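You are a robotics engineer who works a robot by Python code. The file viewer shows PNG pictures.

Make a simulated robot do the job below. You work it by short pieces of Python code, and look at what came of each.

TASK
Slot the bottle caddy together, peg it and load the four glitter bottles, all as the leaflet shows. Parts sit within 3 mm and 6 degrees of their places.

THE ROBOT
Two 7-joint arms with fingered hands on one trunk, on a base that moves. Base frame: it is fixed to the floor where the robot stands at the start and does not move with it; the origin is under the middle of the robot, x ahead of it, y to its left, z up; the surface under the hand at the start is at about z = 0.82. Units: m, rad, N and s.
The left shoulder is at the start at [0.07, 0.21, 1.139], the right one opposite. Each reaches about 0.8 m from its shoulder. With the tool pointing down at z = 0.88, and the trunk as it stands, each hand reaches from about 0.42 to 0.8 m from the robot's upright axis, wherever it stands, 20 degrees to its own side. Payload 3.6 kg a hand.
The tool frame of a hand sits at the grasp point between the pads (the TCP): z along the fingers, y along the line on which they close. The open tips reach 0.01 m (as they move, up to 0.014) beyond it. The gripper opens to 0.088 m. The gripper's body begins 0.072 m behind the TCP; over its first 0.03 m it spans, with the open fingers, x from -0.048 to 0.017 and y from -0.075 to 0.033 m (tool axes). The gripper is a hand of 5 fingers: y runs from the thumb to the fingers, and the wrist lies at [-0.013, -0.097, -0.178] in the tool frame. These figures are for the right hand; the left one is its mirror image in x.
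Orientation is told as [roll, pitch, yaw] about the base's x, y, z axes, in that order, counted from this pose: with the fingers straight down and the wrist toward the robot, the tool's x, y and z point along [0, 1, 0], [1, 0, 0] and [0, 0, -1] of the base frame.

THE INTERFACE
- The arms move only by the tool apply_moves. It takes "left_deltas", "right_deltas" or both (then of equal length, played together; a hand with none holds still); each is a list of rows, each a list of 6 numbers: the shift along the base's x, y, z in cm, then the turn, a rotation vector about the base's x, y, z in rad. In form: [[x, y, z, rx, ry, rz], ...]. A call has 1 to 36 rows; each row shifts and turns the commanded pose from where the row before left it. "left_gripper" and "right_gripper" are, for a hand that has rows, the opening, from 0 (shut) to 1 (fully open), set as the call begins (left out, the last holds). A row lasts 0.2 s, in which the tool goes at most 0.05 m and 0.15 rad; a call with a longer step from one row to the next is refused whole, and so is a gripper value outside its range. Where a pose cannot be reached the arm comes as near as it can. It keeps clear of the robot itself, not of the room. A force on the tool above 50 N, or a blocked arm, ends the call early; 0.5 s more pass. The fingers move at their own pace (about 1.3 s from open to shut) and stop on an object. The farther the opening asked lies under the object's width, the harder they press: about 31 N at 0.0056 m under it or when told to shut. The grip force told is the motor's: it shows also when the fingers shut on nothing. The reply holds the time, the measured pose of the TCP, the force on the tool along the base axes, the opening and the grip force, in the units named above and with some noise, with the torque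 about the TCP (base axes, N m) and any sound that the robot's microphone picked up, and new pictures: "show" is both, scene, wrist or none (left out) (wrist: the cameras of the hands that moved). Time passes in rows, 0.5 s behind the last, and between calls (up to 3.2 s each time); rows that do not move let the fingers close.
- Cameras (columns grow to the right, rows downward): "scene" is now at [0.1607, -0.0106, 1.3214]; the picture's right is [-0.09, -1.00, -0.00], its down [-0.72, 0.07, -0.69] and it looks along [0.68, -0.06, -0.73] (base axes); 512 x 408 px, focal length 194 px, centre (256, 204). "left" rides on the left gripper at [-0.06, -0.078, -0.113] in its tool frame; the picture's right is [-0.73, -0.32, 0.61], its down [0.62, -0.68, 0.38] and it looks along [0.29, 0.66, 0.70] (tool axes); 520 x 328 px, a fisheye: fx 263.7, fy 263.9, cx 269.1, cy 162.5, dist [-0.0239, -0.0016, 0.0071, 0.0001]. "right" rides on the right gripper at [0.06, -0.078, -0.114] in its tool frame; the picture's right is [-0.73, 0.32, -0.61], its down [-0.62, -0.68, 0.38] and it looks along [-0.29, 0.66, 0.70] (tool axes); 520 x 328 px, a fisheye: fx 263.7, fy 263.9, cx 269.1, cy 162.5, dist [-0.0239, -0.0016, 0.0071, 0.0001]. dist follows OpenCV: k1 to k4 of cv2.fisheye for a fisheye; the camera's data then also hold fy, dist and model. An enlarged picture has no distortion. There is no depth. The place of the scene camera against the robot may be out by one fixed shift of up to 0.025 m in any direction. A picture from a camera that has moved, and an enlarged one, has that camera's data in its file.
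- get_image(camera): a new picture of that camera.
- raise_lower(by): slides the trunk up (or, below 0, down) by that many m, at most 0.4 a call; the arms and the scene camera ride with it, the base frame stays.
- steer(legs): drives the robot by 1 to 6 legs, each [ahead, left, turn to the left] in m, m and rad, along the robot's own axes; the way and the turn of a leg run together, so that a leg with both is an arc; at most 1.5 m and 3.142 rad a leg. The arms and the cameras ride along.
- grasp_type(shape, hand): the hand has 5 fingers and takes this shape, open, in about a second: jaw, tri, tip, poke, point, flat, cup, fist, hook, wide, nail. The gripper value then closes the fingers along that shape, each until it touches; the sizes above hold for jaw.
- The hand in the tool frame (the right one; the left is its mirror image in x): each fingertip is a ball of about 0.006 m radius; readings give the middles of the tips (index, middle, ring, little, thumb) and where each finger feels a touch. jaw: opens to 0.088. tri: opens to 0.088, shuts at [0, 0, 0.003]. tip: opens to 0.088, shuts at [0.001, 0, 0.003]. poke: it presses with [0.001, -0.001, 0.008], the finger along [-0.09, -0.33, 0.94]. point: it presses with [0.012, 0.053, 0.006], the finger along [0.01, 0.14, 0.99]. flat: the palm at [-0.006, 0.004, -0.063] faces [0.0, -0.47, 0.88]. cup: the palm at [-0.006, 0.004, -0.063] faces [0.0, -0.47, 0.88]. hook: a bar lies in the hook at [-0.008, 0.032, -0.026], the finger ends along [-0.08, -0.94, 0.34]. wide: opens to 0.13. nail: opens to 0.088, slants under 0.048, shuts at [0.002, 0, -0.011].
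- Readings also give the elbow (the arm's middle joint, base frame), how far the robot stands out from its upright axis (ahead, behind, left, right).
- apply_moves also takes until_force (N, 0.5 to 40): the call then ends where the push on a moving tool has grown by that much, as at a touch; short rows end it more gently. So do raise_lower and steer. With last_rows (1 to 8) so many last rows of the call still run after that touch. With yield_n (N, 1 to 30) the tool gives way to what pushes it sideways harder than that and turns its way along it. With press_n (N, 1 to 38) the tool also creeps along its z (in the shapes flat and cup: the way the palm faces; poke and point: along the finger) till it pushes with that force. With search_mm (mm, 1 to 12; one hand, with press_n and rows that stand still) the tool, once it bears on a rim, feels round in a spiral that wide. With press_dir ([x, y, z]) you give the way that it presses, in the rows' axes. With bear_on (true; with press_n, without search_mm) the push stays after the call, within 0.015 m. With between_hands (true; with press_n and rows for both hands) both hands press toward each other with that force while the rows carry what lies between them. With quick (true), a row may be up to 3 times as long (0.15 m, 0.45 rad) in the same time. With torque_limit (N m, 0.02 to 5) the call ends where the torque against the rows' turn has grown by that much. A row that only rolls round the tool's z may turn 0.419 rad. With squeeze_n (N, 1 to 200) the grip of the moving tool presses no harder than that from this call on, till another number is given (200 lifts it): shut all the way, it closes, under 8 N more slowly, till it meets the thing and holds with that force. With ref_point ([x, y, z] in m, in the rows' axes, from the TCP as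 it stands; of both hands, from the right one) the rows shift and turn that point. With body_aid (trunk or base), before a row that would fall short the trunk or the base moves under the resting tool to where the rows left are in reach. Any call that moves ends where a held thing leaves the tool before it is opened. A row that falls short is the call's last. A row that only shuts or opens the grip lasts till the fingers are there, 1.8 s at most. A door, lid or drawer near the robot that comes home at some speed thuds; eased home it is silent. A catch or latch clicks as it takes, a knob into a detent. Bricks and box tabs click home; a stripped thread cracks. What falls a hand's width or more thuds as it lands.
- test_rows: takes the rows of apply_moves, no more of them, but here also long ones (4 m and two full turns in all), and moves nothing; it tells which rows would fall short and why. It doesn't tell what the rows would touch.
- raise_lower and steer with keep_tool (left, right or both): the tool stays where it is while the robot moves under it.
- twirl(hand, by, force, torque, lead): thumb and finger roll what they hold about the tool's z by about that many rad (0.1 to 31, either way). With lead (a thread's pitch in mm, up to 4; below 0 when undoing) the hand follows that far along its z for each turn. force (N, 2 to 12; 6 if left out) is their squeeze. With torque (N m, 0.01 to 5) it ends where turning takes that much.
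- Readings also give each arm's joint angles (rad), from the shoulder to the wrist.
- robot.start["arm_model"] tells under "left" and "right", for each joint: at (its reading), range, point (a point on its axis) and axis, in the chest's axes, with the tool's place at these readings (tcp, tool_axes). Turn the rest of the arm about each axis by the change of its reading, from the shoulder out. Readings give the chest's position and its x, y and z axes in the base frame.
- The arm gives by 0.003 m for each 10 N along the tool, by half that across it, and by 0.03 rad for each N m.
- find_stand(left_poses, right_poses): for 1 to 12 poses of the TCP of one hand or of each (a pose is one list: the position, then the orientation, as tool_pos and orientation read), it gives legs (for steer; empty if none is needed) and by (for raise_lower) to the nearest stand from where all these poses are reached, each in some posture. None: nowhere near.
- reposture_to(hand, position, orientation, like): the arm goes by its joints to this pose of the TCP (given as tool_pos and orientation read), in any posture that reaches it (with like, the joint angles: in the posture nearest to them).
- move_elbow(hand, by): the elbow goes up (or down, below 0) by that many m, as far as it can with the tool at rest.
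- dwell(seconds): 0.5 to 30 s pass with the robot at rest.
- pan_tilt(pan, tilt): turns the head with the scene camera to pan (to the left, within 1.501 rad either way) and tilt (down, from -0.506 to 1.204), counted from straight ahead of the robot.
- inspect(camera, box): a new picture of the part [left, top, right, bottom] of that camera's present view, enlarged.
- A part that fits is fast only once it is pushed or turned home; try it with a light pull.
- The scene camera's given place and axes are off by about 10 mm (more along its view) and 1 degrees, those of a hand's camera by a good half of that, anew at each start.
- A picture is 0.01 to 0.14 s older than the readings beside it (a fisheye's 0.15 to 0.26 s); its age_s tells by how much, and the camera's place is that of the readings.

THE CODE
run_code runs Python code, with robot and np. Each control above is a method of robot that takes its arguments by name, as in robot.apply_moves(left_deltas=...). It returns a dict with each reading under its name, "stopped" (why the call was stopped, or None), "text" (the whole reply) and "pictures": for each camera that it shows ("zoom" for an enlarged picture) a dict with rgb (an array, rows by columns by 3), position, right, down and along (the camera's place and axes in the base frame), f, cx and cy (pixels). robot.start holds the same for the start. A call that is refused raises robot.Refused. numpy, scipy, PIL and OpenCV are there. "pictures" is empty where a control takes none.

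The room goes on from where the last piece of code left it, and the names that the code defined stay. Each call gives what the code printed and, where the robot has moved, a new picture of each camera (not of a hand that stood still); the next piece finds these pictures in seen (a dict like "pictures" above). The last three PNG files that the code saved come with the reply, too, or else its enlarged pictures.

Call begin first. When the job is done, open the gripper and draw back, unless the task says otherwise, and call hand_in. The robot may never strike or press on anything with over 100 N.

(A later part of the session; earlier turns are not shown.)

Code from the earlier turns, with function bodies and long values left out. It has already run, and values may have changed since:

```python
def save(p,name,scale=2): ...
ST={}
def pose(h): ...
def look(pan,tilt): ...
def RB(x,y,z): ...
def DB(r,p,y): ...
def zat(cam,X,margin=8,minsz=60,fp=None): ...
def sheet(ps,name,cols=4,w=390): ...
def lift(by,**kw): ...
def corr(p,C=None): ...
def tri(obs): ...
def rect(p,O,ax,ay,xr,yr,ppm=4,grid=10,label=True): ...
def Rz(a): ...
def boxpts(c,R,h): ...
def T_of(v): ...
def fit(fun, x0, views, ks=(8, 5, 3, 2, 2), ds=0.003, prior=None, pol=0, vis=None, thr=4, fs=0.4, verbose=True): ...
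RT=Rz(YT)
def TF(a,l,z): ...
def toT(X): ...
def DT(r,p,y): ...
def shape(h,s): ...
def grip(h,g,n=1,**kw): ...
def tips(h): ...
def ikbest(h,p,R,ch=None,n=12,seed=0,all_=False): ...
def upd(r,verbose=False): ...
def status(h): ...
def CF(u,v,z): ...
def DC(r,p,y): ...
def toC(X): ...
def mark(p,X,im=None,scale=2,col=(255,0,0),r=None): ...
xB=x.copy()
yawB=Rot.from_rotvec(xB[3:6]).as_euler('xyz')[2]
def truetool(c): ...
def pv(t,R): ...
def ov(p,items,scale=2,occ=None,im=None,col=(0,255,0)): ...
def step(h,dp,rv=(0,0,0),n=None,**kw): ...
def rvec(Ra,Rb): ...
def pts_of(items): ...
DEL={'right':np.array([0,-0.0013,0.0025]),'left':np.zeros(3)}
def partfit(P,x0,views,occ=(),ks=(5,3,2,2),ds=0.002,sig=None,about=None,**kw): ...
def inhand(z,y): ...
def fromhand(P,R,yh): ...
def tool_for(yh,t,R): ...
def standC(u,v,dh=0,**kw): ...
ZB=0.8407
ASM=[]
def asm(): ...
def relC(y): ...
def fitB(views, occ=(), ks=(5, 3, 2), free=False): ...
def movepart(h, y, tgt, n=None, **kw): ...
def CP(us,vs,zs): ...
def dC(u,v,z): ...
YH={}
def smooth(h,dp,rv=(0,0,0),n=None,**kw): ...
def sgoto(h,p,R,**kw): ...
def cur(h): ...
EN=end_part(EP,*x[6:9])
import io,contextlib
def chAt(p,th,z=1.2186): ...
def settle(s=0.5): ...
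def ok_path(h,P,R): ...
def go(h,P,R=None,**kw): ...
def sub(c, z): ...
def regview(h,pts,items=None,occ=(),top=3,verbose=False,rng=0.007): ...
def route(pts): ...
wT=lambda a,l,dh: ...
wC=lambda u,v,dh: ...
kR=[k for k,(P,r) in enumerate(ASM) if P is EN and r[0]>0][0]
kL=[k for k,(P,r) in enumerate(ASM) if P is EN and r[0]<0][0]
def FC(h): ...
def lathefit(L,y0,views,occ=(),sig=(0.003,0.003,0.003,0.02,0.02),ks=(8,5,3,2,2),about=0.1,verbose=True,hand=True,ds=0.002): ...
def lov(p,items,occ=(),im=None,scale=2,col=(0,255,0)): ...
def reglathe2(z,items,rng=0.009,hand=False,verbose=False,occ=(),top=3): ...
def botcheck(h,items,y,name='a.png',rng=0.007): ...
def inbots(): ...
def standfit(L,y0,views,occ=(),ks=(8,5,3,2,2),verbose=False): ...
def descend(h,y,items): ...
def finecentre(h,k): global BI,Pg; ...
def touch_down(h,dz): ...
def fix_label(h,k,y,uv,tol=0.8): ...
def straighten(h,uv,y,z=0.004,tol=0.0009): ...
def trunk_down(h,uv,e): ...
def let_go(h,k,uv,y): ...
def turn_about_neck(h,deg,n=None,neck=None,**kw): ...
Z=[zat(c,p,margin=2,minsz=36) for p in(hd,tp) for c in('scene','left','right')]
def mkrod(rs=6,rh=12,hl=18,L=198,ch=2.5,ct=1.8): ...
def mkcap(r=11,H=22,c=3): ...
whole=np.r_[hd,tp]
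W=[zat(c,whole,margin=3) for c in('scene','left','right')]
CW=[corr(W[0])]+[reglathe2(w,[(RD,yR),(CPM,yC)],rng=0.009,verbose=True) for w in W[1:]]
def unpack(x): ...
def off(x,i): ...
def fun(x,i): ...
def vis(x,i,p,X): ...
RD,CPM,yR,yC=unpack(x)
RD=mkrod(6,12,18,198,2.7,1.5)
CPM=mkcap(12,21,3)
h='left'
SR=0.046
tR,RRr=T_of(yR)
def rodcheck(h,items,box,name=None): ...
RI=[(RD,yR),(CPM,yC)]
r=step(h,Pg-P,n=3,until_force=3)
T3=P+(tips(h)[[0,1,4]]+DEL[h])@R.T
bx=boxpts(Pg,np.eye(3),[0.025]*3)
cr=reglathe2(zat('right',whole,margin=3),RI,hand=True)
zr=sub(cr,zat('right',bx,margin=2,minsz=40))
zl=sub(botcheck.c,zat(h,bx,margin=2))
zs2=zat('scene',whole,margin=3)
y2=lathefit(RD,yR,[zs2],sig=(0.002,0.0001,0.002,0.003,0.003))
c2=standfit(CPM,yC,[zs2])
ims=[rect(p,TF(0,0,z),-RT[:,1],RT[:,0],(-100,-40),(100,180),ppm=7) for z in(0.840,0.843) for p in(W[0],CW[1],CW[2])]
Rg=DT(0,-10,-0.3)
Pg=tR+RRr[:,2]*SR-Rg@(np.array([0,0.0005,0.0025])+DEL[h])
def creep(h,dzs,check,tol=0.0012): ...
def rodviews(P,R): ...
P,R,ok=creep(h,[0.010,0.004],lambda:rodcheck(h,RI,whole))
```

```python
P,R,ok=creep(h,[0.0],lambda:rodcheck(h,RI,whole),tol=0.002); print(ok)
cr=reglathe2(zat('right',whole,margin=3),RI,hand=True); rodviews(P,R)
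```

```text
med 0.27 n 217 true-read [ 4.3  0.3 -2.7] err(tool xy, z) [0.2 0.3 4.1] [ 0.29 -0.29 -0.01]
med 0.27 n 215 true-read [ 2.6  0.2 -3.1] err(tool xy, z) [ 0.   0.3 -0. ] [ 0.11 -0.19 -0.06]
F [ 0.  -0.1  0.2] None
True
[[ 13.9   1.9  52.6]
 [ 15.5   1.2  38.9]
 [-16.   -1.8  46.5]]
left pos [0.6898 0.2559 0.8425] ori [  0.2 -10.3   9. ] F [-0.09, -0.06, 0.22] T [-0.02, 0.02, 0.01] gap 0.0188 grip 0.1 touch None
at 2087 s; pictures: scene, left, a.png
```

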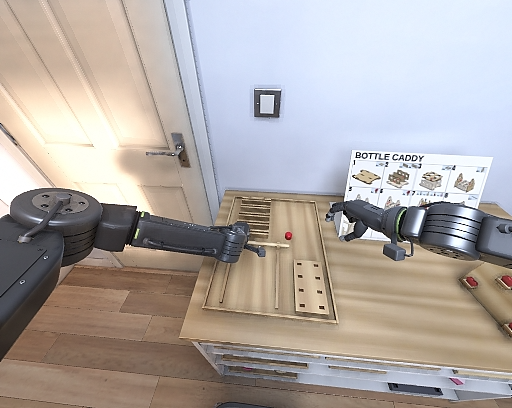

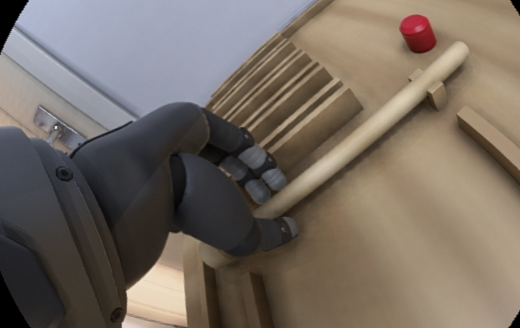

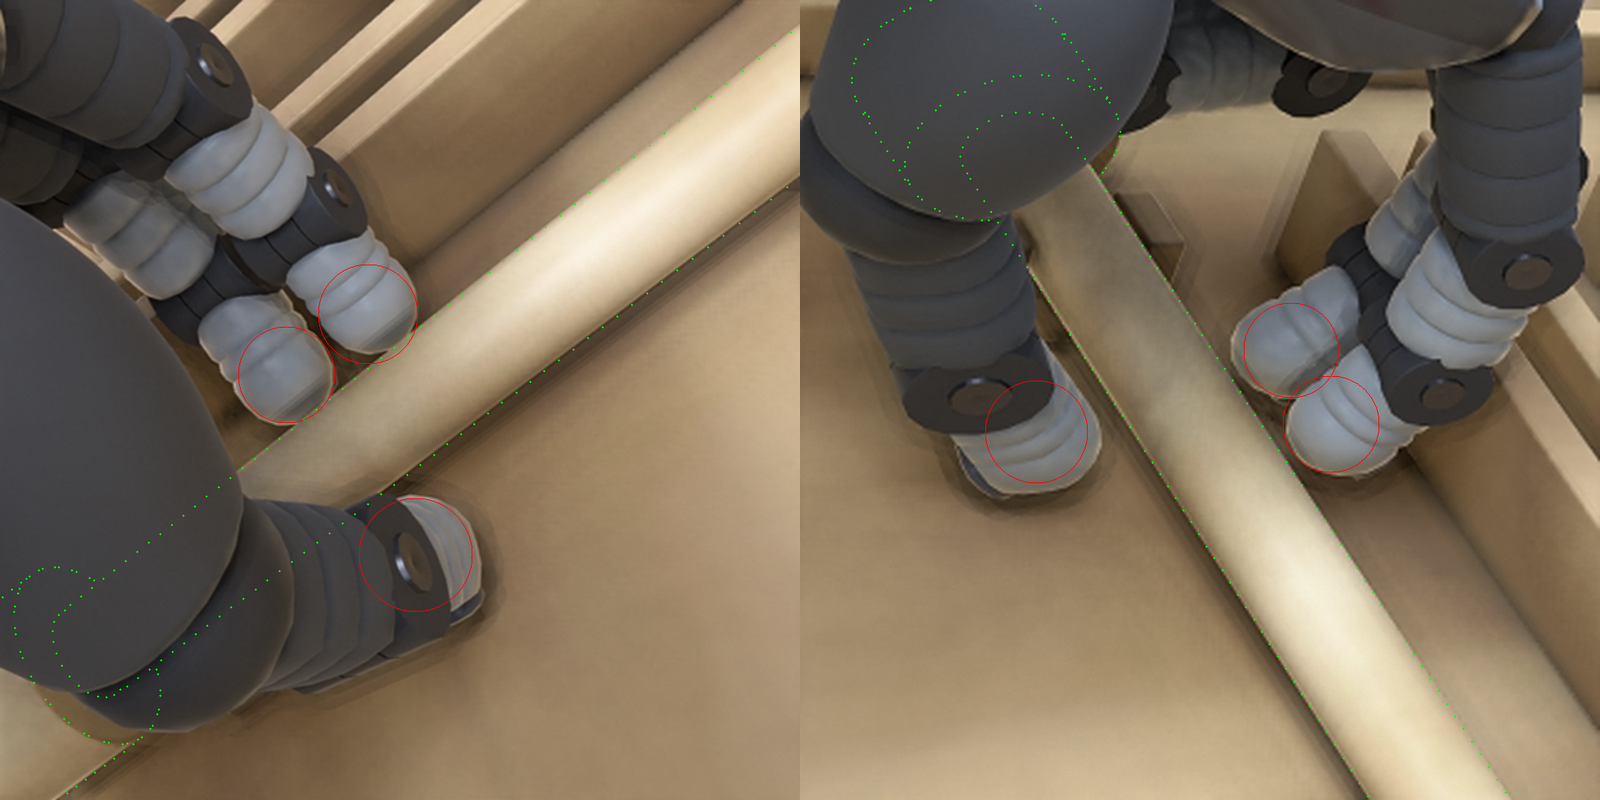

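```python
YH[h]=pv(R.T@(tR-P),R.T@RRr)
def rodpts(y,z0=-0.02,z1=0.2,r=0.013):
    t,R=T_of(y); return np.array([t+R@[a,b,z] for a in(-r,r) for b in(-r,r) for z in(z0,z1)])
def rod_inhand(h,name='b.png',sig=(0.001,0.001,0.001,0.03,0.03),ks=(14,10,7,5,3,2,2)):
    z=zat(h,rodpts(cur(h)),margin=6); P,R=truetool(corr(z))
    y=lathefit(RD,fromhand(P,R,YH[h]),[z],sig=sig,ks=ks,about=SR); YH[h]=inhand(z,y); t,Ry=T_of(y)
    print('grip pt in tool',np.round(R.T@(t+Ry[:,2]*SR-P)*1e3-DEL[h]*1e3,1),'dir in tool',np.degrees(R.T@Ry[:,2])[1:].round(2),'gap',ST[h+'_finger_gap'],'grip',ST[h+'_gripper_force'])
    if name: save(lov(z,[(RD,y)]),name,0.8)
    return y
r=grip(h,0.0,n=4,squeeze_n=6); settle(0.6); status(h); print(tips(h)[[0,1,4]])
r=step(h,[0,0,0.02],n=6,until_force=3); print(r['stopped']); settle(0.6); status(h); print(tips(h)[[0,1,4]]); yy=rod_inhand(h)
```

```text
left pos [0.69   0.2559 0.8426] ori [  0.1 -10.3   8.9] F [1.56, 0.36, 0.38] T [0.03, 0.01, -0.05] gap 0.0071 grip 5.5 touch [[-0.0073, 0.0059, 0.0017], [0.0067, 0.0054, 0.0036], None, None, [0.0002, -0.0058, 0.003]]
[[-0.0067  0.0101  0.003 ]
 [ 0.0068  0.0082  0.0043]
 [-0.0003 -0.0113  0.0034]]
None
left pos [0.69   0.2565 0.8615] ori [  0.1 -10.3   8.9] F [0.38, -0.09, 0.41] T [-0.01, 0.01, 0.02] gap 0.0072 grip 5.9 touch [[-0.0083, 0.0044, 0.0032], [0.007, 0.0046, 0.0033], None, None, [0.0001, -0.0067, 0.0029]]
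[[-0.0067  0.0101  0.003 ]
 [ 0.0081  0.0079  0.0034]
 [-0.0003 -0.0113  0.0034]]
fit: ['left 235/400 in 205 med 0.18']
grip pt in tool [ 1.  -1.   2.8] dir in tool [3.39 0.9 ] gap 0.0072 grip 5.9
at 2091 s; pictures: scene, left, b.png
```

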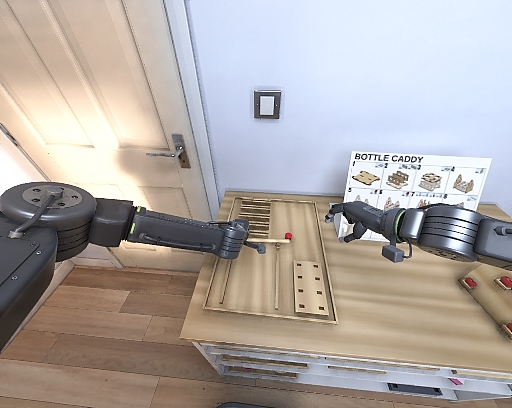

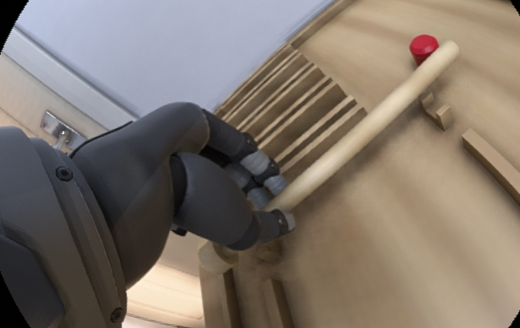

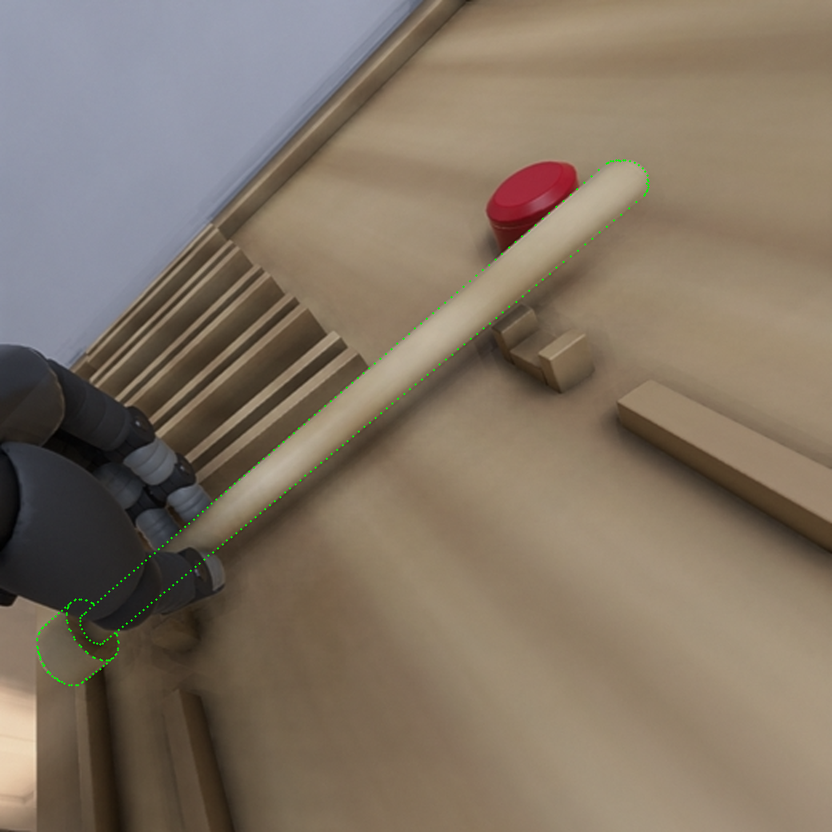

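```python
settle(4); yy=rod_inhand(h,name=None)
smooth(h,[0,0,0.05],n=6); Pt=pose(h)[0]+RT@[-0.05,0,0.03]; Rt=DT(0,-48,-3); print(ok_path(h,Pt,Rt)[0]); sgoto(h,Pt,Rt,n=18); settle(0.7); yy=rod_inhand(h,name=None); settle(4); yy=rod_inhand(h); status(h); print(tips(h)[[0,1,4]])
```

```text
fit: ['left 224/400 in 205 med 0.14']
grip pt in tool [ 1.3 -0.9  2.9] dir in tool [2.09 0.49] gap 0.0077 grip 6.0
True
left err [ 1.4 -0.8 -1.6] 0.3 q [1.012, 0.689, -1.758, 2.023, -0.6, -1.4, 1.822]
fit: ['left 244/400 in 229 med 0.10']
grip pt in tool [ 1. -1.  3.] dir in tool [5.62 3.67] gap 0.0077 grip 6.1
fit: ['left 246/400 in 224 med 0.09']
grip pt in tool [ 0.9 -1.   3. ] dir in tool [5.66 3.76] gap 0.0077 grip 6.6
left pos [0.6419 0.2473 0.942 ] ori [  0.3 -47.9   6.2] F [-0.01, -0.05, -0.25] T [-0.02, 0.0, 0.04] gap 0.0077 grip 6.6 touch [[-0.0077, 0.0064, 0.0031], [0.0071, 0.0037, 0.0024], None, None, [0.0001, -0.0068, 0.003]]
[[-0.008   0.0102  0.003 ]
 [ 0.0067  0.0082  0.0033]
 [ 0.0001 -0.0122  0.0032]]
at 2106 s; pictures: scene, left, b.png
```

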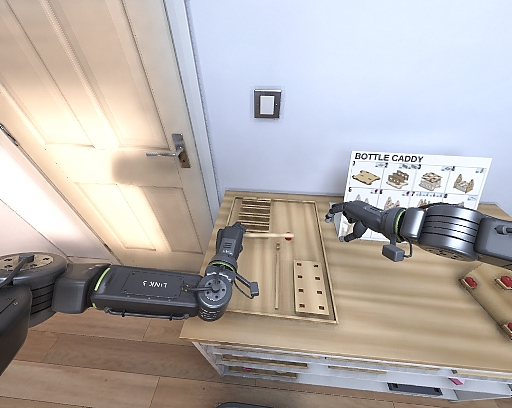

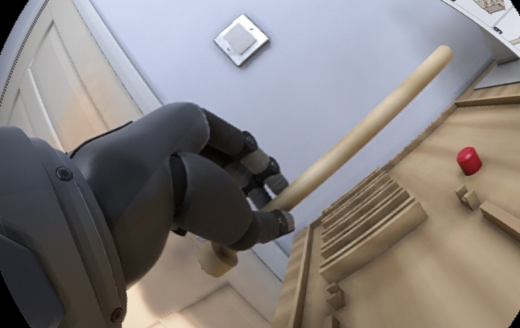

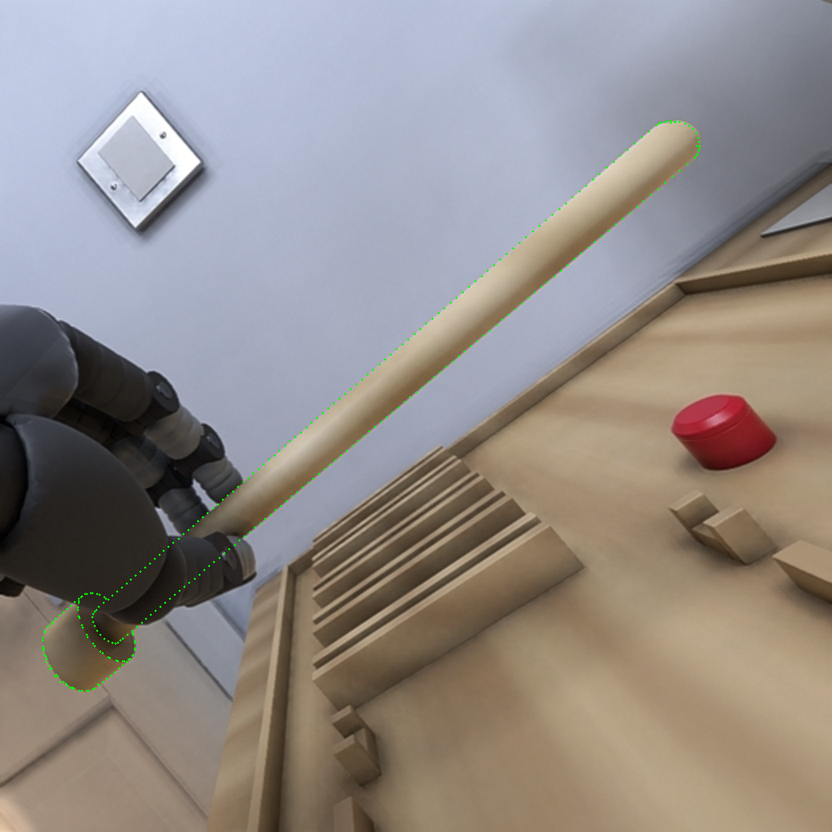

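```python
ZR=0.2057
def rod_tgt(utip,R_like,dv=0,dz=0):
    ax=dC(1,0,0); x=R_like[:,0]-ax*(R_like[:,0]@ax); x/=np.linalg.norm(x); R=np.c_[x,np.cross(ax,x),ax]
    return pv(CF(utip-0.198,dv,ZB+ZR+dz),R)
for pitch in(-30,-48):
  for cz in(1.20,1.30):
    for su in(-0.03,-0.08):
      o=[]
      for u in(-0.26,-0.11):
        q=ikbest('left',CF(u,0,ZB+ZR),DC(0,pitch,-3),ch=chAt(CF(su,-0.58,0),yawB+np.pi/2,cz),n=8,all_=True); o.append([(round(m,2),np.round(x,1).tolist()) for m,x,e in q[:2]])
      print(pitch,cz,su,o)
print(ST['left_elbow'],ST['left_joint angles'])
```

```text
-30 1.2 -0.03 [[(np.float64(0.41), [1.7, 1.1, -1.9, 2.1, 0.3, -0.9, 1.5]), (np.float64(0.34), [0.8, 1.0, -0.8, 2.1, 0.4, -1.1, 1.0])], [(np.float64(0.2), [1.8, 0.6, -2.0, 2.0, 0.4, -1.2, 1.8]), (np.float64(0.09), [1.9, 0.6, -2.1, 2.0, -2.8, 1.2, -1.3])]]
-30 1.2 -0.08 [[(np.float64(0.39), [1.8, 0.9, -2.0, 2.1, 0.3, -1.0, 1.7]), (np.float64(0.29), [1.3, 1.0, -1.4, 2.1, 0.3, -1.1, 1.3])], [(np.float64(0.2), [2.0, 0.3, -2.2, 2.0, -2.7, 1.2, -1.1]), (np.float64(0.13), [1.8, 0.4, -2.0, 2.0, 0.4, -1.3, 1.9])]]
-30 1.3 -0.03 [[(np.float64(0.52), [0.7, 1.0, -1.0, 2.0, 0.0, -0.9, 1.2]), (np.float64(0.52), [0.4, 0.8, -0.6, 2.0, 0.1, -0.9, 0.9])], [(np.float64(0.31), [0.3, 0.2, -0.5, 1.9, -0.2, -1.1, 0.5]), (np.float64(0.21), [0.7, 0.5, -1.0, 1.9, -0.1, -1.2, 1.1])]]
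-30 1.3 -0.08 [[(np.float64(0.4), [0.8, 0.9, -1.2, 2.0, -0.0, -1.0, 1.3]), (np.float64(0.4), [0.4, 0.6, -0.6, 2.0, 0.0, -1.0, 0.8])], [(np.float64(0.28), [0.4, 0.1, -0.6, 1.9, -0.4, -1.1, 0.6]), (np.float64(0.15), [0.7, 0.4, -1.0, 1.9, -0.2, -1.3, 1.1])]]
-48 1.2 -0.03 [[(np.float64(0.37), [0.3, 0.7, -0.3, 2.1, -0.0, -0.8, 0.7]), (np.float64(0.37), [0.7, 1.1, -0.9, 2.1, -0.2, -0.9, 1.4])], [(np.float64(0.41), [0.4, 0.2, -0.5, 2.1, -0.4, -1.0, 0.6]), (np.float64(0.21), [0.7, 0.6, -1.0, 2.1, -0.4, -1.2, 1.1])]]
-48 1.2 -0.08 [[(np.float64(0.36), [0.3, 0.4, -0.3, 2.2, -0.1, -0.9, 0.6]), (np.float64(0.36), [0.6, 0.9, -0.8, 2.2, -0.2, -1.0, 1.2])], [(np.float64(0.37), [0.4, 0.1, -0.6, 2.0, -0.5, -1.0, 0.6])]]
-48 1.3 -0.03 [[(np.float64(0.55), [0.1, 0.6, -0.3, 2.0, -0.3, -0.6, 0.9]), (np.float64(0.55), [0.6, 1.0, -1.1, 2.0, -0.6, -0.8, 1.7])], [(np.float64(0.61), [0.2, 0.3, -0.6, 1.9, -0.6, -0.8, 0.9]), (np.float64(0.37), [0.6, 0.6, -1.1, 1.9, -0.6, -1.0, 1.4])]]
-48 1.3 -0.08 [[(np.float64(0.54), [0.2, 0.5, -0.4, 2.0, -0.4, -0.6, 0.9]), (np.float64(0.54), [0.4, 0.8, -0.8, 2.0, -0.6, -0.8, 1.4])], [(np.float64(0.56), [0.3, 0.2, -0.7, 1.8, -0.7, -0.9, 1.0]), (np.float64(0.34), [0.5, 0.4, -1.0, 1.8, -0.7, -1.1, 1.3])]]
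[0.3488, 0.4999, 1.0853] [1.012, 0.689, -1.758, 2.023, -0.602, -1.4, 1.822]
at 2106 s; pictures: none, as the robot has not moved
```

```python
lift(0.085); print(ST['chest position'])
r=upd(robot.move_elbow(hand='left',by=-0.12)); print(ST['left_elbow'],ST['left_joint angles'])
Pt,Rt=RB(0.53,0.25,1.05),DB(0,-48,-3); assert ok_path(h,Pt,Rt)[0]; sgoto(h,Pt,Rt,n=10); print(ST['left_elbow'])
go('right',RB(0.47,-0.17,1.14),DB(0,-10,10)); shape('right','tip'); grip('right',0.35,n=2,squeeze_n=5)
settle(0.5); yy=rod_inhand(h)
```

```text
[0.1321, 0.0762, 1.3065]
[0.2351, 0.4433, 1.0493] [0.286, 0.536, -0.899, 2.023, -0.78, -0.984, 1.295]
left err [-1.5  0.9  0.1] 0.23 q [0.099, 1.026, -0.62, 2.142, -0.663, -0.738, 1.576]
[0.1636, 0.5494, 1.1385]
right at [ 0.6149 -0.0207  1.1404] [  0.2 -10.1  19.1] err mm [-0.3  0.2  0.4] deg 0.29 F [-0.4, -0.6, 0.3] q [1.789, 1.122, -1.848, 2.4, 0.777, -1.134, 1.326]
fit: ['left 264/400 in 241 med 0.13']
grip pt in tool [ 1.1 -0.9  3.3] dir in tool [5.61 4.13] gap 0.0077 grip 5.5
at 2116 s; pictures: scene, right, left, b.png
```

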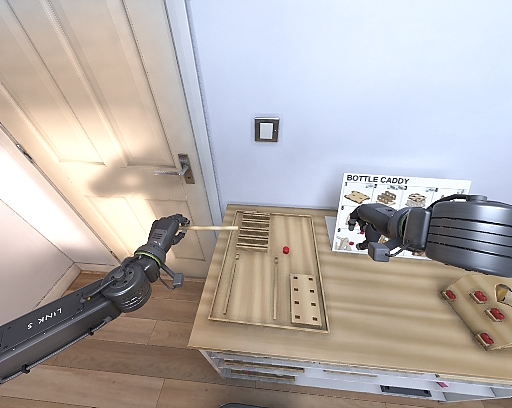

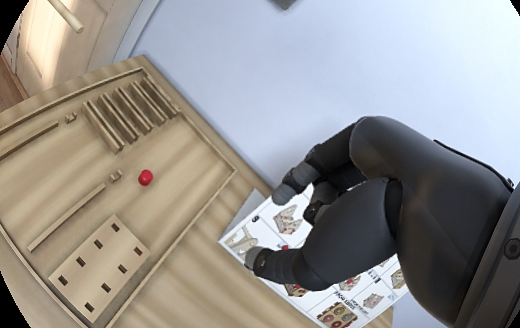

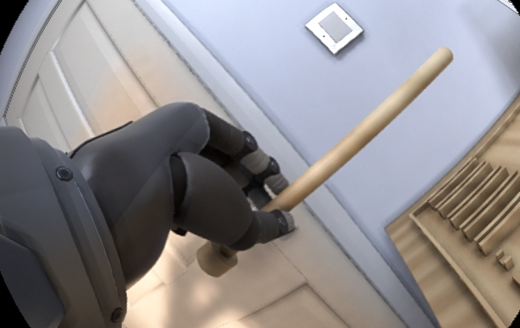

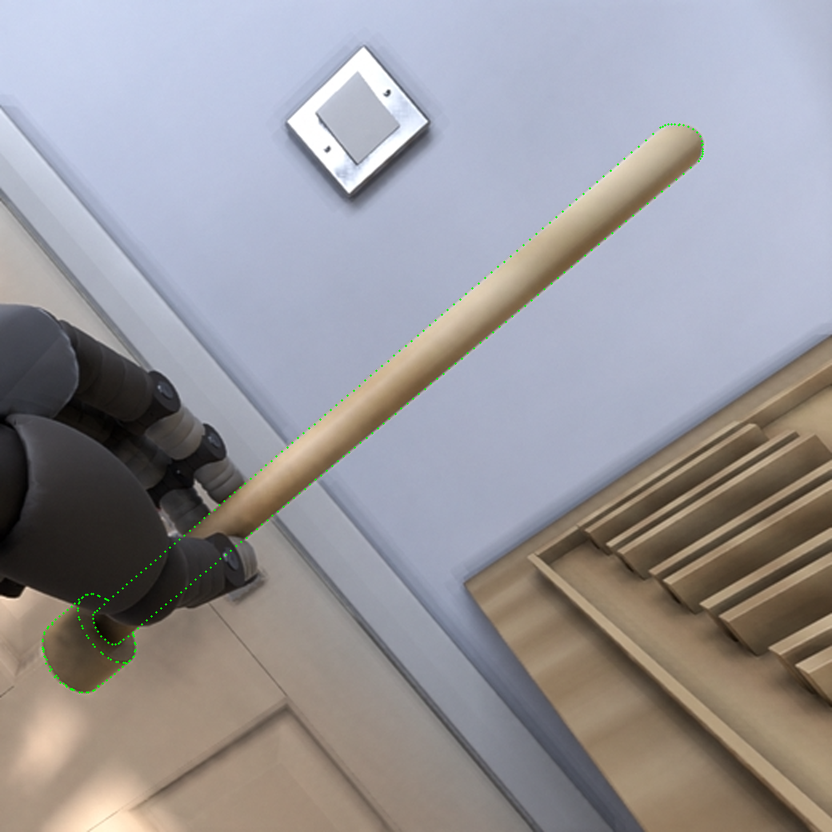

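```python
route([wT(-0.53,-0.35,4),wC(-0.08,-0.63,0)]); print(toC(pose(h)[0]),toC(pose('right')[0])); standC(-0.08,-0.58,0); look(0.1,0.72); settle(0.8)
TOPBOX=lambda:CP([-0.10,0.10],[-0.075,0.075],[0.076,0.23])
def hole_c(side): 
    k=kL if side=='left' else kR; t,R=T_of(asm()[k+1][1]); return t+R@HOLE_LOC
hl=[(np.array(hh).mean(0),np.ptp(hh,axis=0)) for hh in EN.holes]; print([(np.round(a*1e3,1),np.round(b*1e3,1)) for a,b in hl], EN.z0,EN.z1)
print(toC(pose(h)[0]))
```

```text
[-0.3336 -0.0984  1.0496] [ 0.0858 -0.1563  1.1411]
edge clearance 0.424
base [ 0.1223 -0.6372  0.35  ] asked [ 0.1235 -0.638   0.3536]
[(array([-22.,  95.]), array([26.5,  6.6])), (array([22., 95.]), array([26.5,  6.6])), (array([-58. ,  17.2]), array([26.5,  9.6])), (array([58. , 17.2]), array([26.5,  9.6])), (array([ -0. , 226.8]), array([13.5, 13.5])), (array([  0. , 165.5]), array([56.2, 51.7]))] -0.003 0.003
[-0.3283 -0.0553  1.0504]
at 2124 s; pictures: scene, right, left
```

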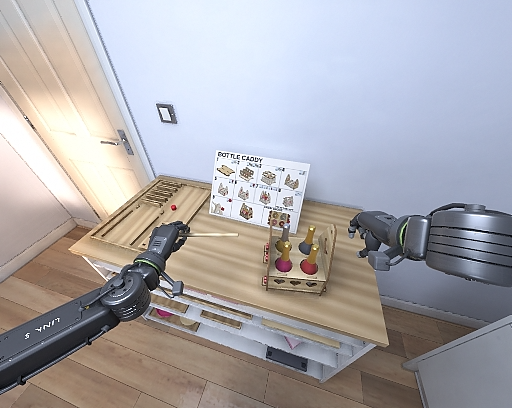

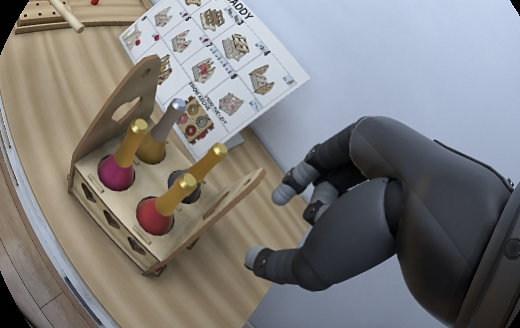

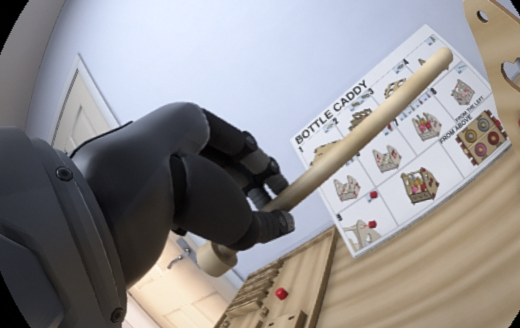

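```python
def allocc(): return inbots()
def refit_caddy(obs,extra=()):
    oc=allocc()+list(extra); zs=zat('scene',pts_of(asm()),margin=2); fitB([zs],occ=oc); V=[zs]+[regview(o,pts_of(asm()),occ=oc) for o in obs]
    for k in(kR,kL):
        A=asm(); y=partfit(EN,A[k+1][1],V,occ=[a for j,a in enumerate(A) if j!=k+1]+oc,ks=(3,2,2),ds=0.003,sig=[.0005,.0005,.0003,.003,.003,.003],verbose=False); ASM[k]=(EN,relC(y))
    for s in('left','right'): print(s,'hole',np.round((toC(hole_c(s))-[0,0,ZB])*1e3,2))
    return V
HOLE_LOC=np.array([0,0.2268,0])
V=refit_caddy(['right'])
go('right',CF(0.015,-0.01,ZB+0.30),DC(0,0,0)); settle(0.6)
V=refit_caddy(['right']); sheet([ov(p,asm(),occ=allocc()) for p in V],'a.png',2,800)
```

```text
fit: ['scene 2769/7811 in 2106 med 0.31']
caddy moved [0.11 0.04] mm 0.01 deg
left hole [-88.42  -0.61 205.64]
right hole [ 88.42  -0.02 205.27]
right at [ 0.6923 -0.528   1.1404] [-0.1  0.1 20.1] err mm [ 1.1  1.7 -0.3] deg 0.26 F [0.5, 0.1, -0.9] q [1.752, 0.616, -1.772, 1.81, 1.063, -1.236, 1.326]
fit: ['scene 2804/7812 in 2337 med 0.27']
caddy moved [-0.08 -0.08] mm -0.02 deg
left hole [-88.47  -0.2  205.27]
right hole [ 88.3   -0.24 205.23]
at 2127 s; pictures: scene, right, a.png
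```

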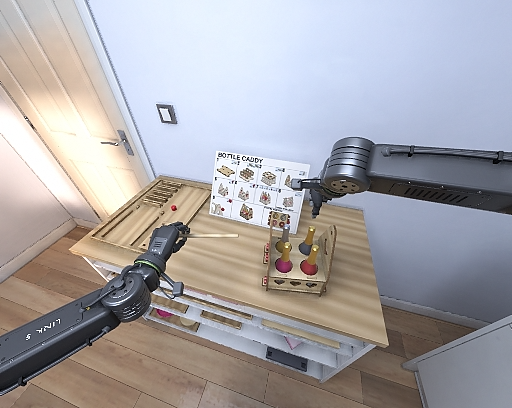

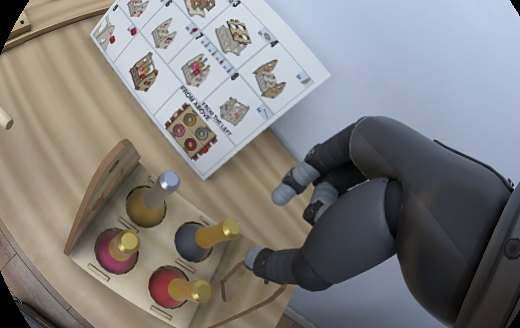

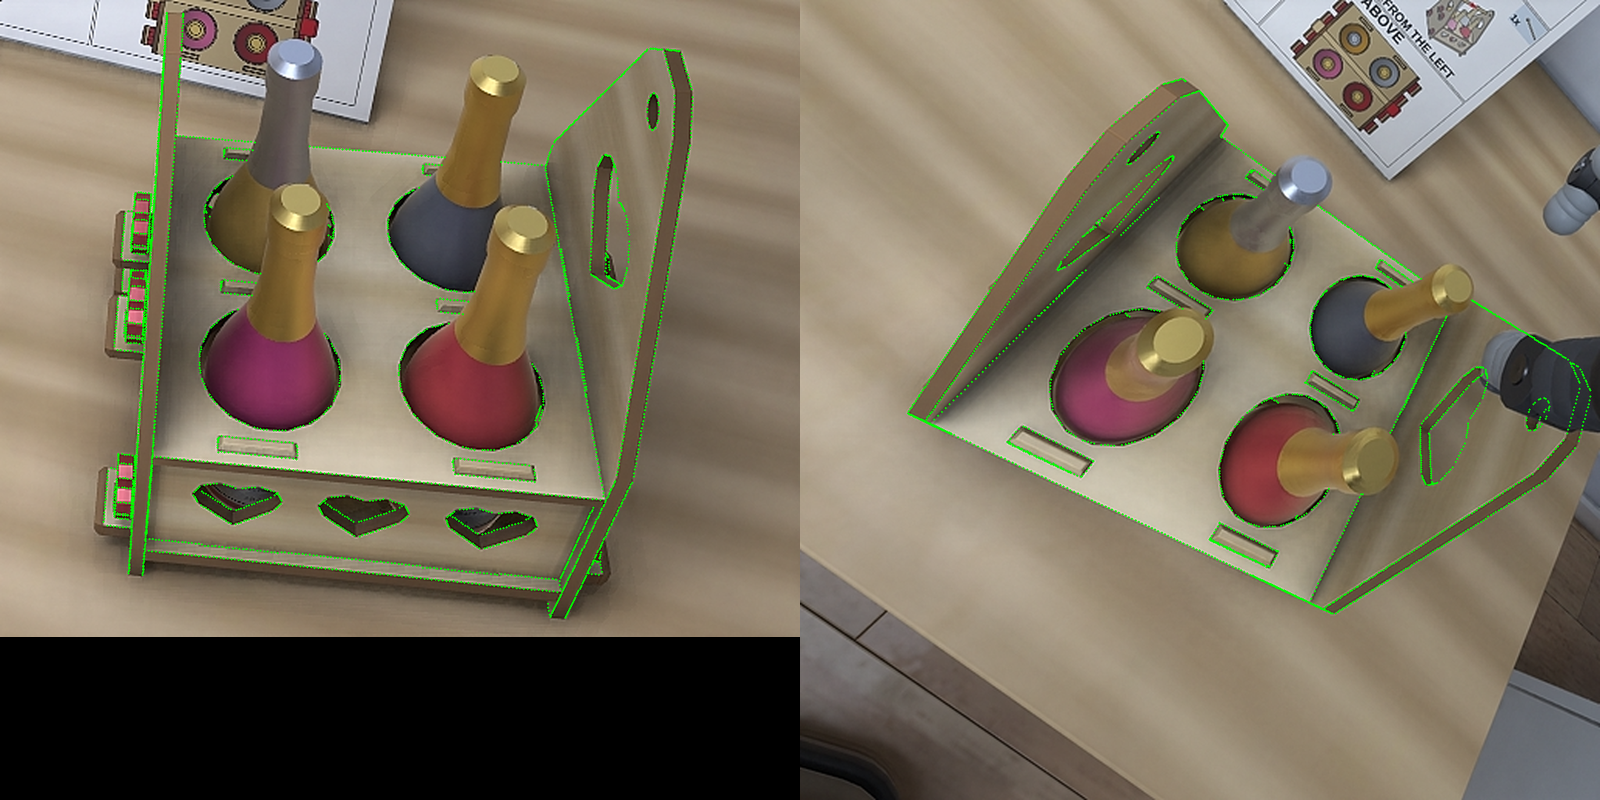

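```python
ZR=0.2053; VR=-0.0002
def rod_err(y):
    t,R=T_of(y); a=R[:,2]@Rz(yawB); p=toC(t)-[0,VR,ZB+ZR]; tip=p+a*0.198
    at=lambda u:(p+a*(u-p[0])/a[0])[1:]
    print('tip',np.round(tip*1e3,2),'at L',np.round(at(-0.088)*1e3,2),'at R',np.round(at(0.088)*1e3,2),'dir v,z',np.degrees(a[1:]).round(2),'head gap %.1f'%((-0.0914-p[0])*1e3)); return tip,at(-0.088),at(0.088)
def MRod(h,obs,name='a.png',fitcaddy=False,y0=None,own=True):
    global yR
    oc=allocc(); x0=xB.copy()
    if y0 is None:
        zl=zat(h,rodpts(cur(h)),margin=6); P,R=truetool(corr(zl)); y=lathefit(RD,fromhand(P,R,YH[h]),[zl],occ=asm(),sig=(0.001,0.001,0.001,0.03,0.03),ks=(10,7,5,3,2,2),about=SR,verbose=False); YH[h]=inhand(zl,y)
        y=pv(T_of(y)[0]+MRod.d,T_of(y)[1])
    else: y=y0
    if fitcaddy:
        with contextlib.redirect_stdout(io.StringIO()): fitB([zat('scene',pts_of(asm()),margin=2)],occ=oc+[(RD,y)])
    C=[regview(o,np.r_[pts_of(asm()),rodpts(y)],occ=oc+[(RD,y)]) for o in obs]
    V=[zat('scene',rodpts(y),margin=6)]+[sub(c,zat(c['cam'],rodpts(y),margin=6)) for c in C]
    t0=T_of(y)[0]; c0=corr(V[0]); Cc=np.array(c0['position'])
    # coarse shift from the outside views, then fine fit
    best=None
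    for dv,dz in ([(0,0)] if MRod.ok or y0 is not None else [(a,b) for a in(-0.004,0,0.004) for b in(-0.004,0,0.004)]):
        w=lathefit(RD,pv(t0+dC(0,dv,dz),T_of(y)[1]),V,occ=asm()+oc,sig=(0.003,0.003,0.003,0.01,0.01),ks=(12,8,5,3,2,2),about=0.12,verbose=False,ds=0.003); s,M=fit.last; n=sum(len(m[1]) for m in M); sc=(abs(s.fun[:n])<0.6).sum()
        if best is None or sc>best[0]: best=(sc,w,n,np.median(abs(s.fun[:n])))
    w=best[1]
    if y0 is None: MRod.d=MRod.d+(T_of(w)[0]+T_of(w)[1][:,2]*0.12)-(t0+T_of(y)[1][:,2]*0.12); MRod.ok=True
    yR=w; MRod.v=V; MRod.c=C
    print('reg',[round(c['med'],2) for c in C],'rod %d/%d med %.2f'%(best[0],best[2],best[3]),'d',np.round(MRod.d*1e3,1),'caddy',np.round((xB-x0)[:2]*1e3,1),'F',FC(h))
    if name: sheet([lov(p,[(RD,w)],occ=asm()+oc,im=ov(p,asm(),occ=[(RD,w)]+oc,col=(0,255,255))) for p in V],name,len(V),800 if len(V)<3 else 640)
    return w
MRod.d=np.zeros(3); MRod.ok=False
go('right',CF(-0.04,-0.01,ZB+0.30),DC(0,0,0))
h='left'; y=cur(h); rod_err(y)
Pt,Rt=tool_for(YH[h],*T_of(rod_tgt(-0.125,T_of(y)[1],VR))); assert ok_path(h,Pt,Rt)[0]; sgoto(h,Pt,Rt,n=12); settle(0.8)
y=MRod(h,['right']); rod_err(y)
```

```text
right at [ 0.6709 -0.4791  1.1398] [-0.1  0.2 20.6] err mm [-1.2 -0.9 -0.9] deg 0.45 F [-0.8, 0.3, 1.5] q [1.813, 0.452, -1.833, 1.745, 1.114, -1.225, 1.419]
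tip [-181.19  -41.97    1.77] at L [-35.97   4.21] at R [-24.64   8.81] dir v,z [3.68 1.49] head gap 287.3
left err [ 0.2 -0.7 -0.1] 0.19 q [0.339, 0.826, -0.749, 2.0, -0.534, -0.71, 1.347]
reg [0.16] rod 168/272 med 0.38 d [ 2.7 -0.1 -2.4] caddy [0. 0.] F [-0.2 -0.3  0. ]
tip [-122.79    4.74   -3.69] at L [ 5.76 -4.16] at R [10.92 -6.54] dir v,z [ 1.68 -0.77] head gap 229.3
at 2132 s; pictures: scene, right, left, a.png
```

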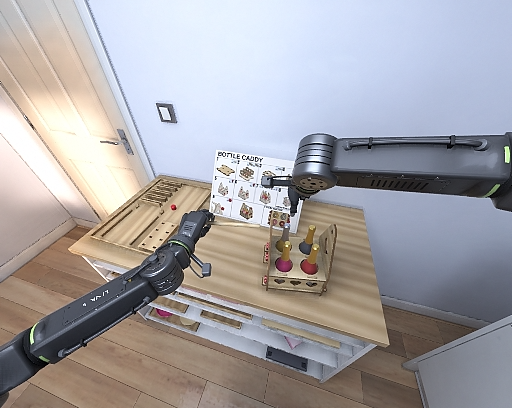

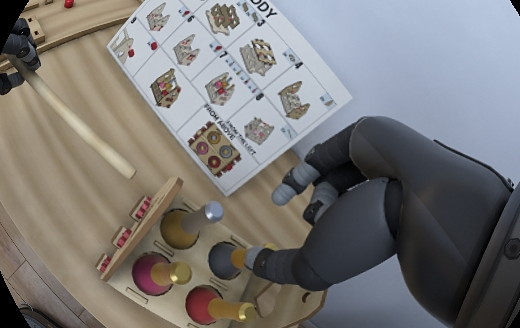

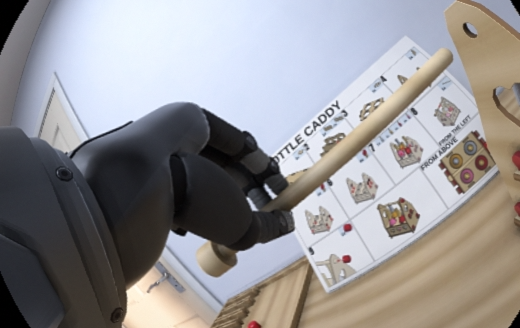

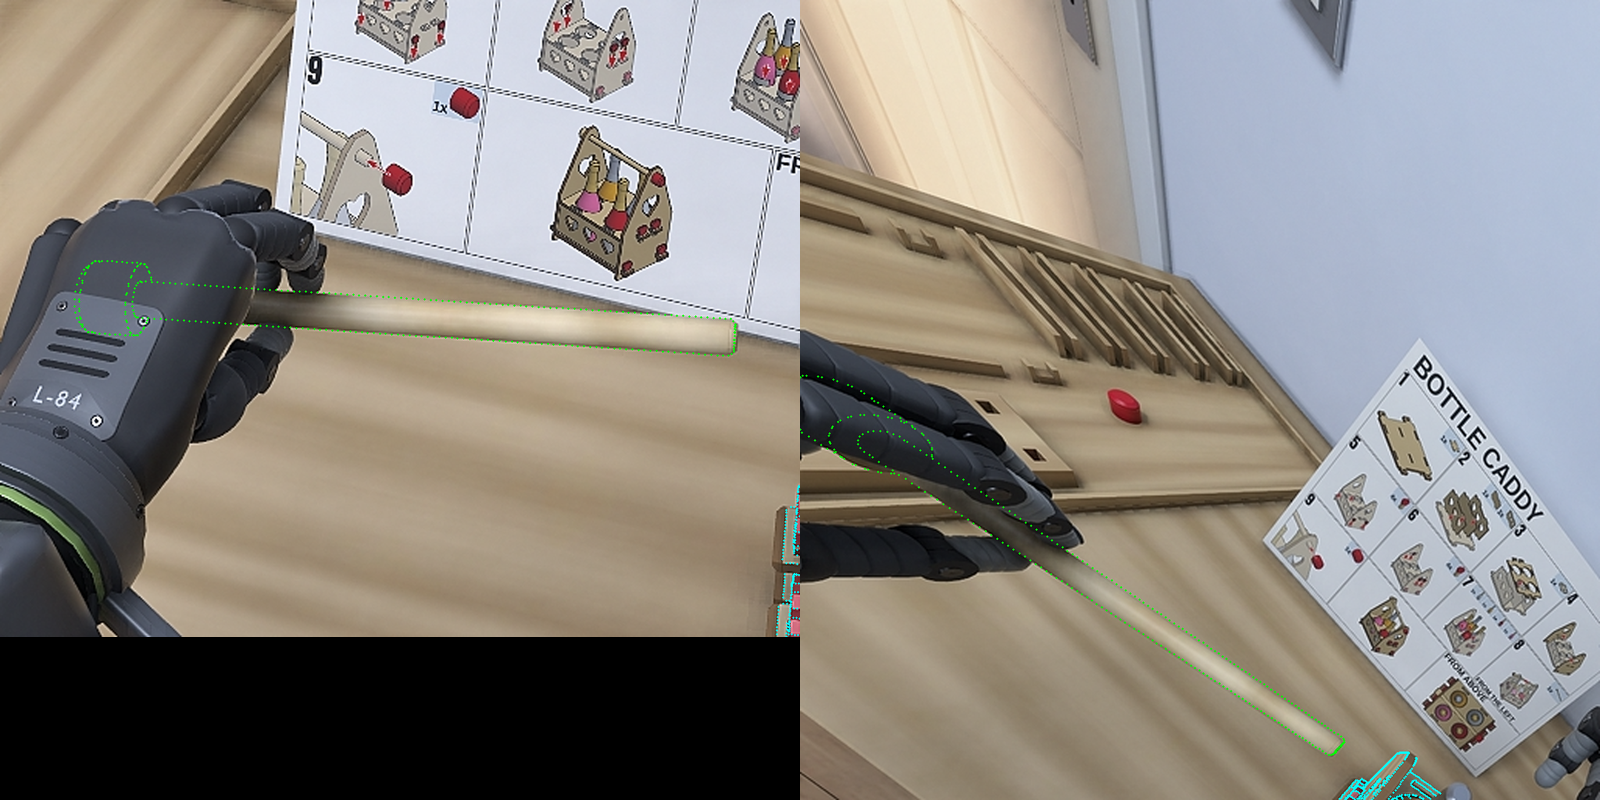

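```python
def MRod(h,obs,name='a.png',fitcaddy=False,y0=None,focus=-0.088):
    global yR
    oc=allocc(); x0=xB.copy()
    if y0 is None:
        zl=zat(h,rodpts(cur(h)),margin=6); P,R=truetool(corr(zl)); y=lathefit(RD,fromhand(P,R,YH[h]),[zl],occ=asm(),sig=(0.001,0.001,0.001,0.03,0.03),ks=(10,7,5,3,2,2),about=SR,verbose=False); YH[h]=inhand(zl,y)
        yy=pv(T_of(y)[0]+MRod.d,T_of(y)[1])
    else: yy=y=y0
    if fitcaddy:
        with contextlib.redirect_stdout(io.StringIO()): fitB([zat('scene',pts_of(asm()),margin=2)],occ=oc+[(RD,yy)])
    C=[regview(o,np.r_[pts_of(asm()),rodpts(yy,z0=0.15)],occ=oc+[(RD,yy)]) for o in obs]
    if y0 is None:
        ch=[c for c in C if c['cam']==h][0]; yy=fromhand(*truetool(ch),YH[h]); MRod.d=T_of(yy)[0]+T_of(yy)[1][:,2]*0.15-T_of(y)[0]-T_of(y)[1][:,2]*0.15
    V=[zat('scene',rodpts(yy),margin=6)]+[sub(c,zat(c['cam'],rodpts(yy,z0=0.04),margin=6)) for c in C]
    w=lathefit(RD,yy,V,occ=asm()+oc,sig=(0.003,0.003,0.003,0.01,0.01),ks=(10,7,5,3,2,2),about=0.15,verbose=False,ds=0.003); s,M=fit.last; per=[]; i=0
    for m in M: per.append(round(float(np.median(abs(s.fun[i:i+len(m[1])]))),2) if len(m[1]) else None); i+=len(m[1])
    yR=w; MRod.v=V; MRod.c=C
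    print('reg',[round(c['med'],2) for c in C],'rod',per,'d',np.round(MRod.d*1e3,1),'caddy',np.round((xB-x0)[:2]*1e3,1),'F',FC(h))
    if name:
        bx=boxpts(CF(focus,0,ZB+ZR),Rz(yawB),[0.035,0.02,0.02]); Zs=[zat('scene',bx,margin=1,minsz=40)]+[sub(c,zat(c['cam'],bx,margin=1,minsz=40)) for c in C]
        sheet([lov(p,[(RD,w)],occ=asm()+oc,im=ov(p,asm(),occ=[(RD,w)]+oc,col=(0,255,255))) for p in Zs],name,len(Zs),640)
    return w
y=MRod(h,['left','right']); rod_err(y)
```

```text
Traceback (most recent call last):
  File "code290", line 22, in <module>
    y=MRod(h,['left','right']); rod_err(y)
  File "code290", line 6, in MRod
    yy=pv(T_of(y)[0]+MRod.d,T_of(y)[1])
                     ^^^^^^
AttributeError: 'function' object has no attribute 'd'
at 2132 s; pictures: 4065_zoom.png
```

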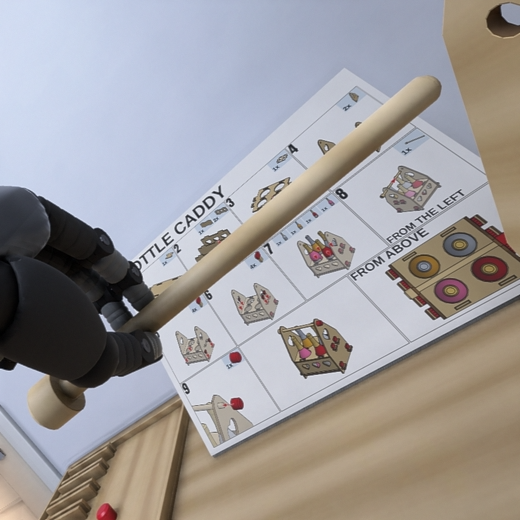

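```python
MRod.d=np.zeros(3); y=MRod(h,['left','right']); rod_err(y)
```

```text
reg [0.28, 0.23] rod [0.24, 0.31, 0.68] d [ 2.1 -1.1  0.3] caddy [0. 0.] F [-0.2 -0.3  0. ]
tip [-122.28    1.46   -0.02] at L [ 2.23 -0.23] at R [ 6.17 -1.32] dir v,z [ 1.28 -0.35] head gap 228.8
at 2132 s; pictures: a.png
```

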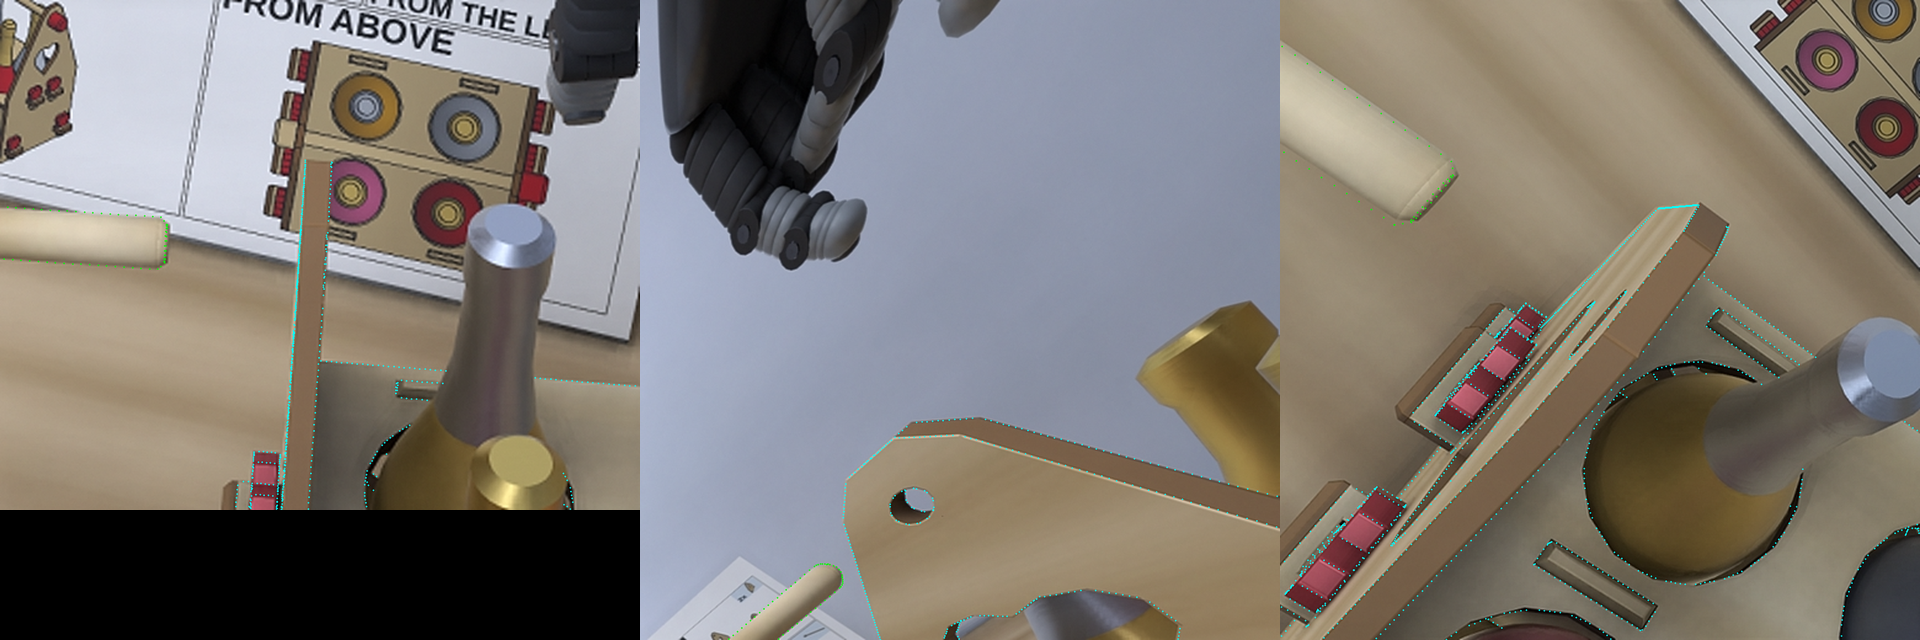

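```python
def rod_to(h,y,utip,n=4,gain=1.0,**kw):
    r=movepart(h,y,rod_tgt(utip,T_of(y)[1],VR),n=n,**kw); settle(0.7); return r
rod_to(h,y,-0.099,n=6); y=MRod(h,['left','right'],name=None); tip,aL,aR=rod_err(y)
for k in range(3):
    if np.abs(aL).max()<0.0006: break
    step(h,-dC(0,aL[0],aL[1]),n=2); settle(0.7); y=MRod(h,['left','right'],name=None); tip,aL,aR=rod_err(y)
y=MRod(h,['left','right']); tip,aL,aR=rod_err(y)
```

```text
reg [0.29, 0.25] rod [0.43, 0.22, 0.34] d [ 0.9 -1.6 -0.1] caddy [0. 0.] F [ 0.1  0.2 -0.2]
tip [-99.49   0.49  -1.43] at L [ 0.42 -1.46] at R [-0.68 -1.91] dir v,z [-0.36 -0.14] head gap 206.1
reg [0.31, 0.25] rod [0.56, 0.21, 0.33] d [ 0.2 -1.4  1.4] caddy [0. 0.] F [-0.3 -0.  -0.1]
tip [-99.37   0.04  -0.36] at L [-0.03 -0.39] at R [-1.13 -0.79] dir v,z [-0.36 -0.13] head gap 206.0
reg [0.31, 0.25] rod [0.55, 0.22, 0.31] d [ 0.2 -1.4  1.4] caddy [0. 0.] F [-0.3 -0.  -0.1]
tip [-99.34   0.05  -0.37] at L [-0.02 -0.4 ] at R [-1.1  -0.79] dir v,z [-0.35 -0.13] head gap 205.9
at 2135 s; pictures: scene, left, a.png
```

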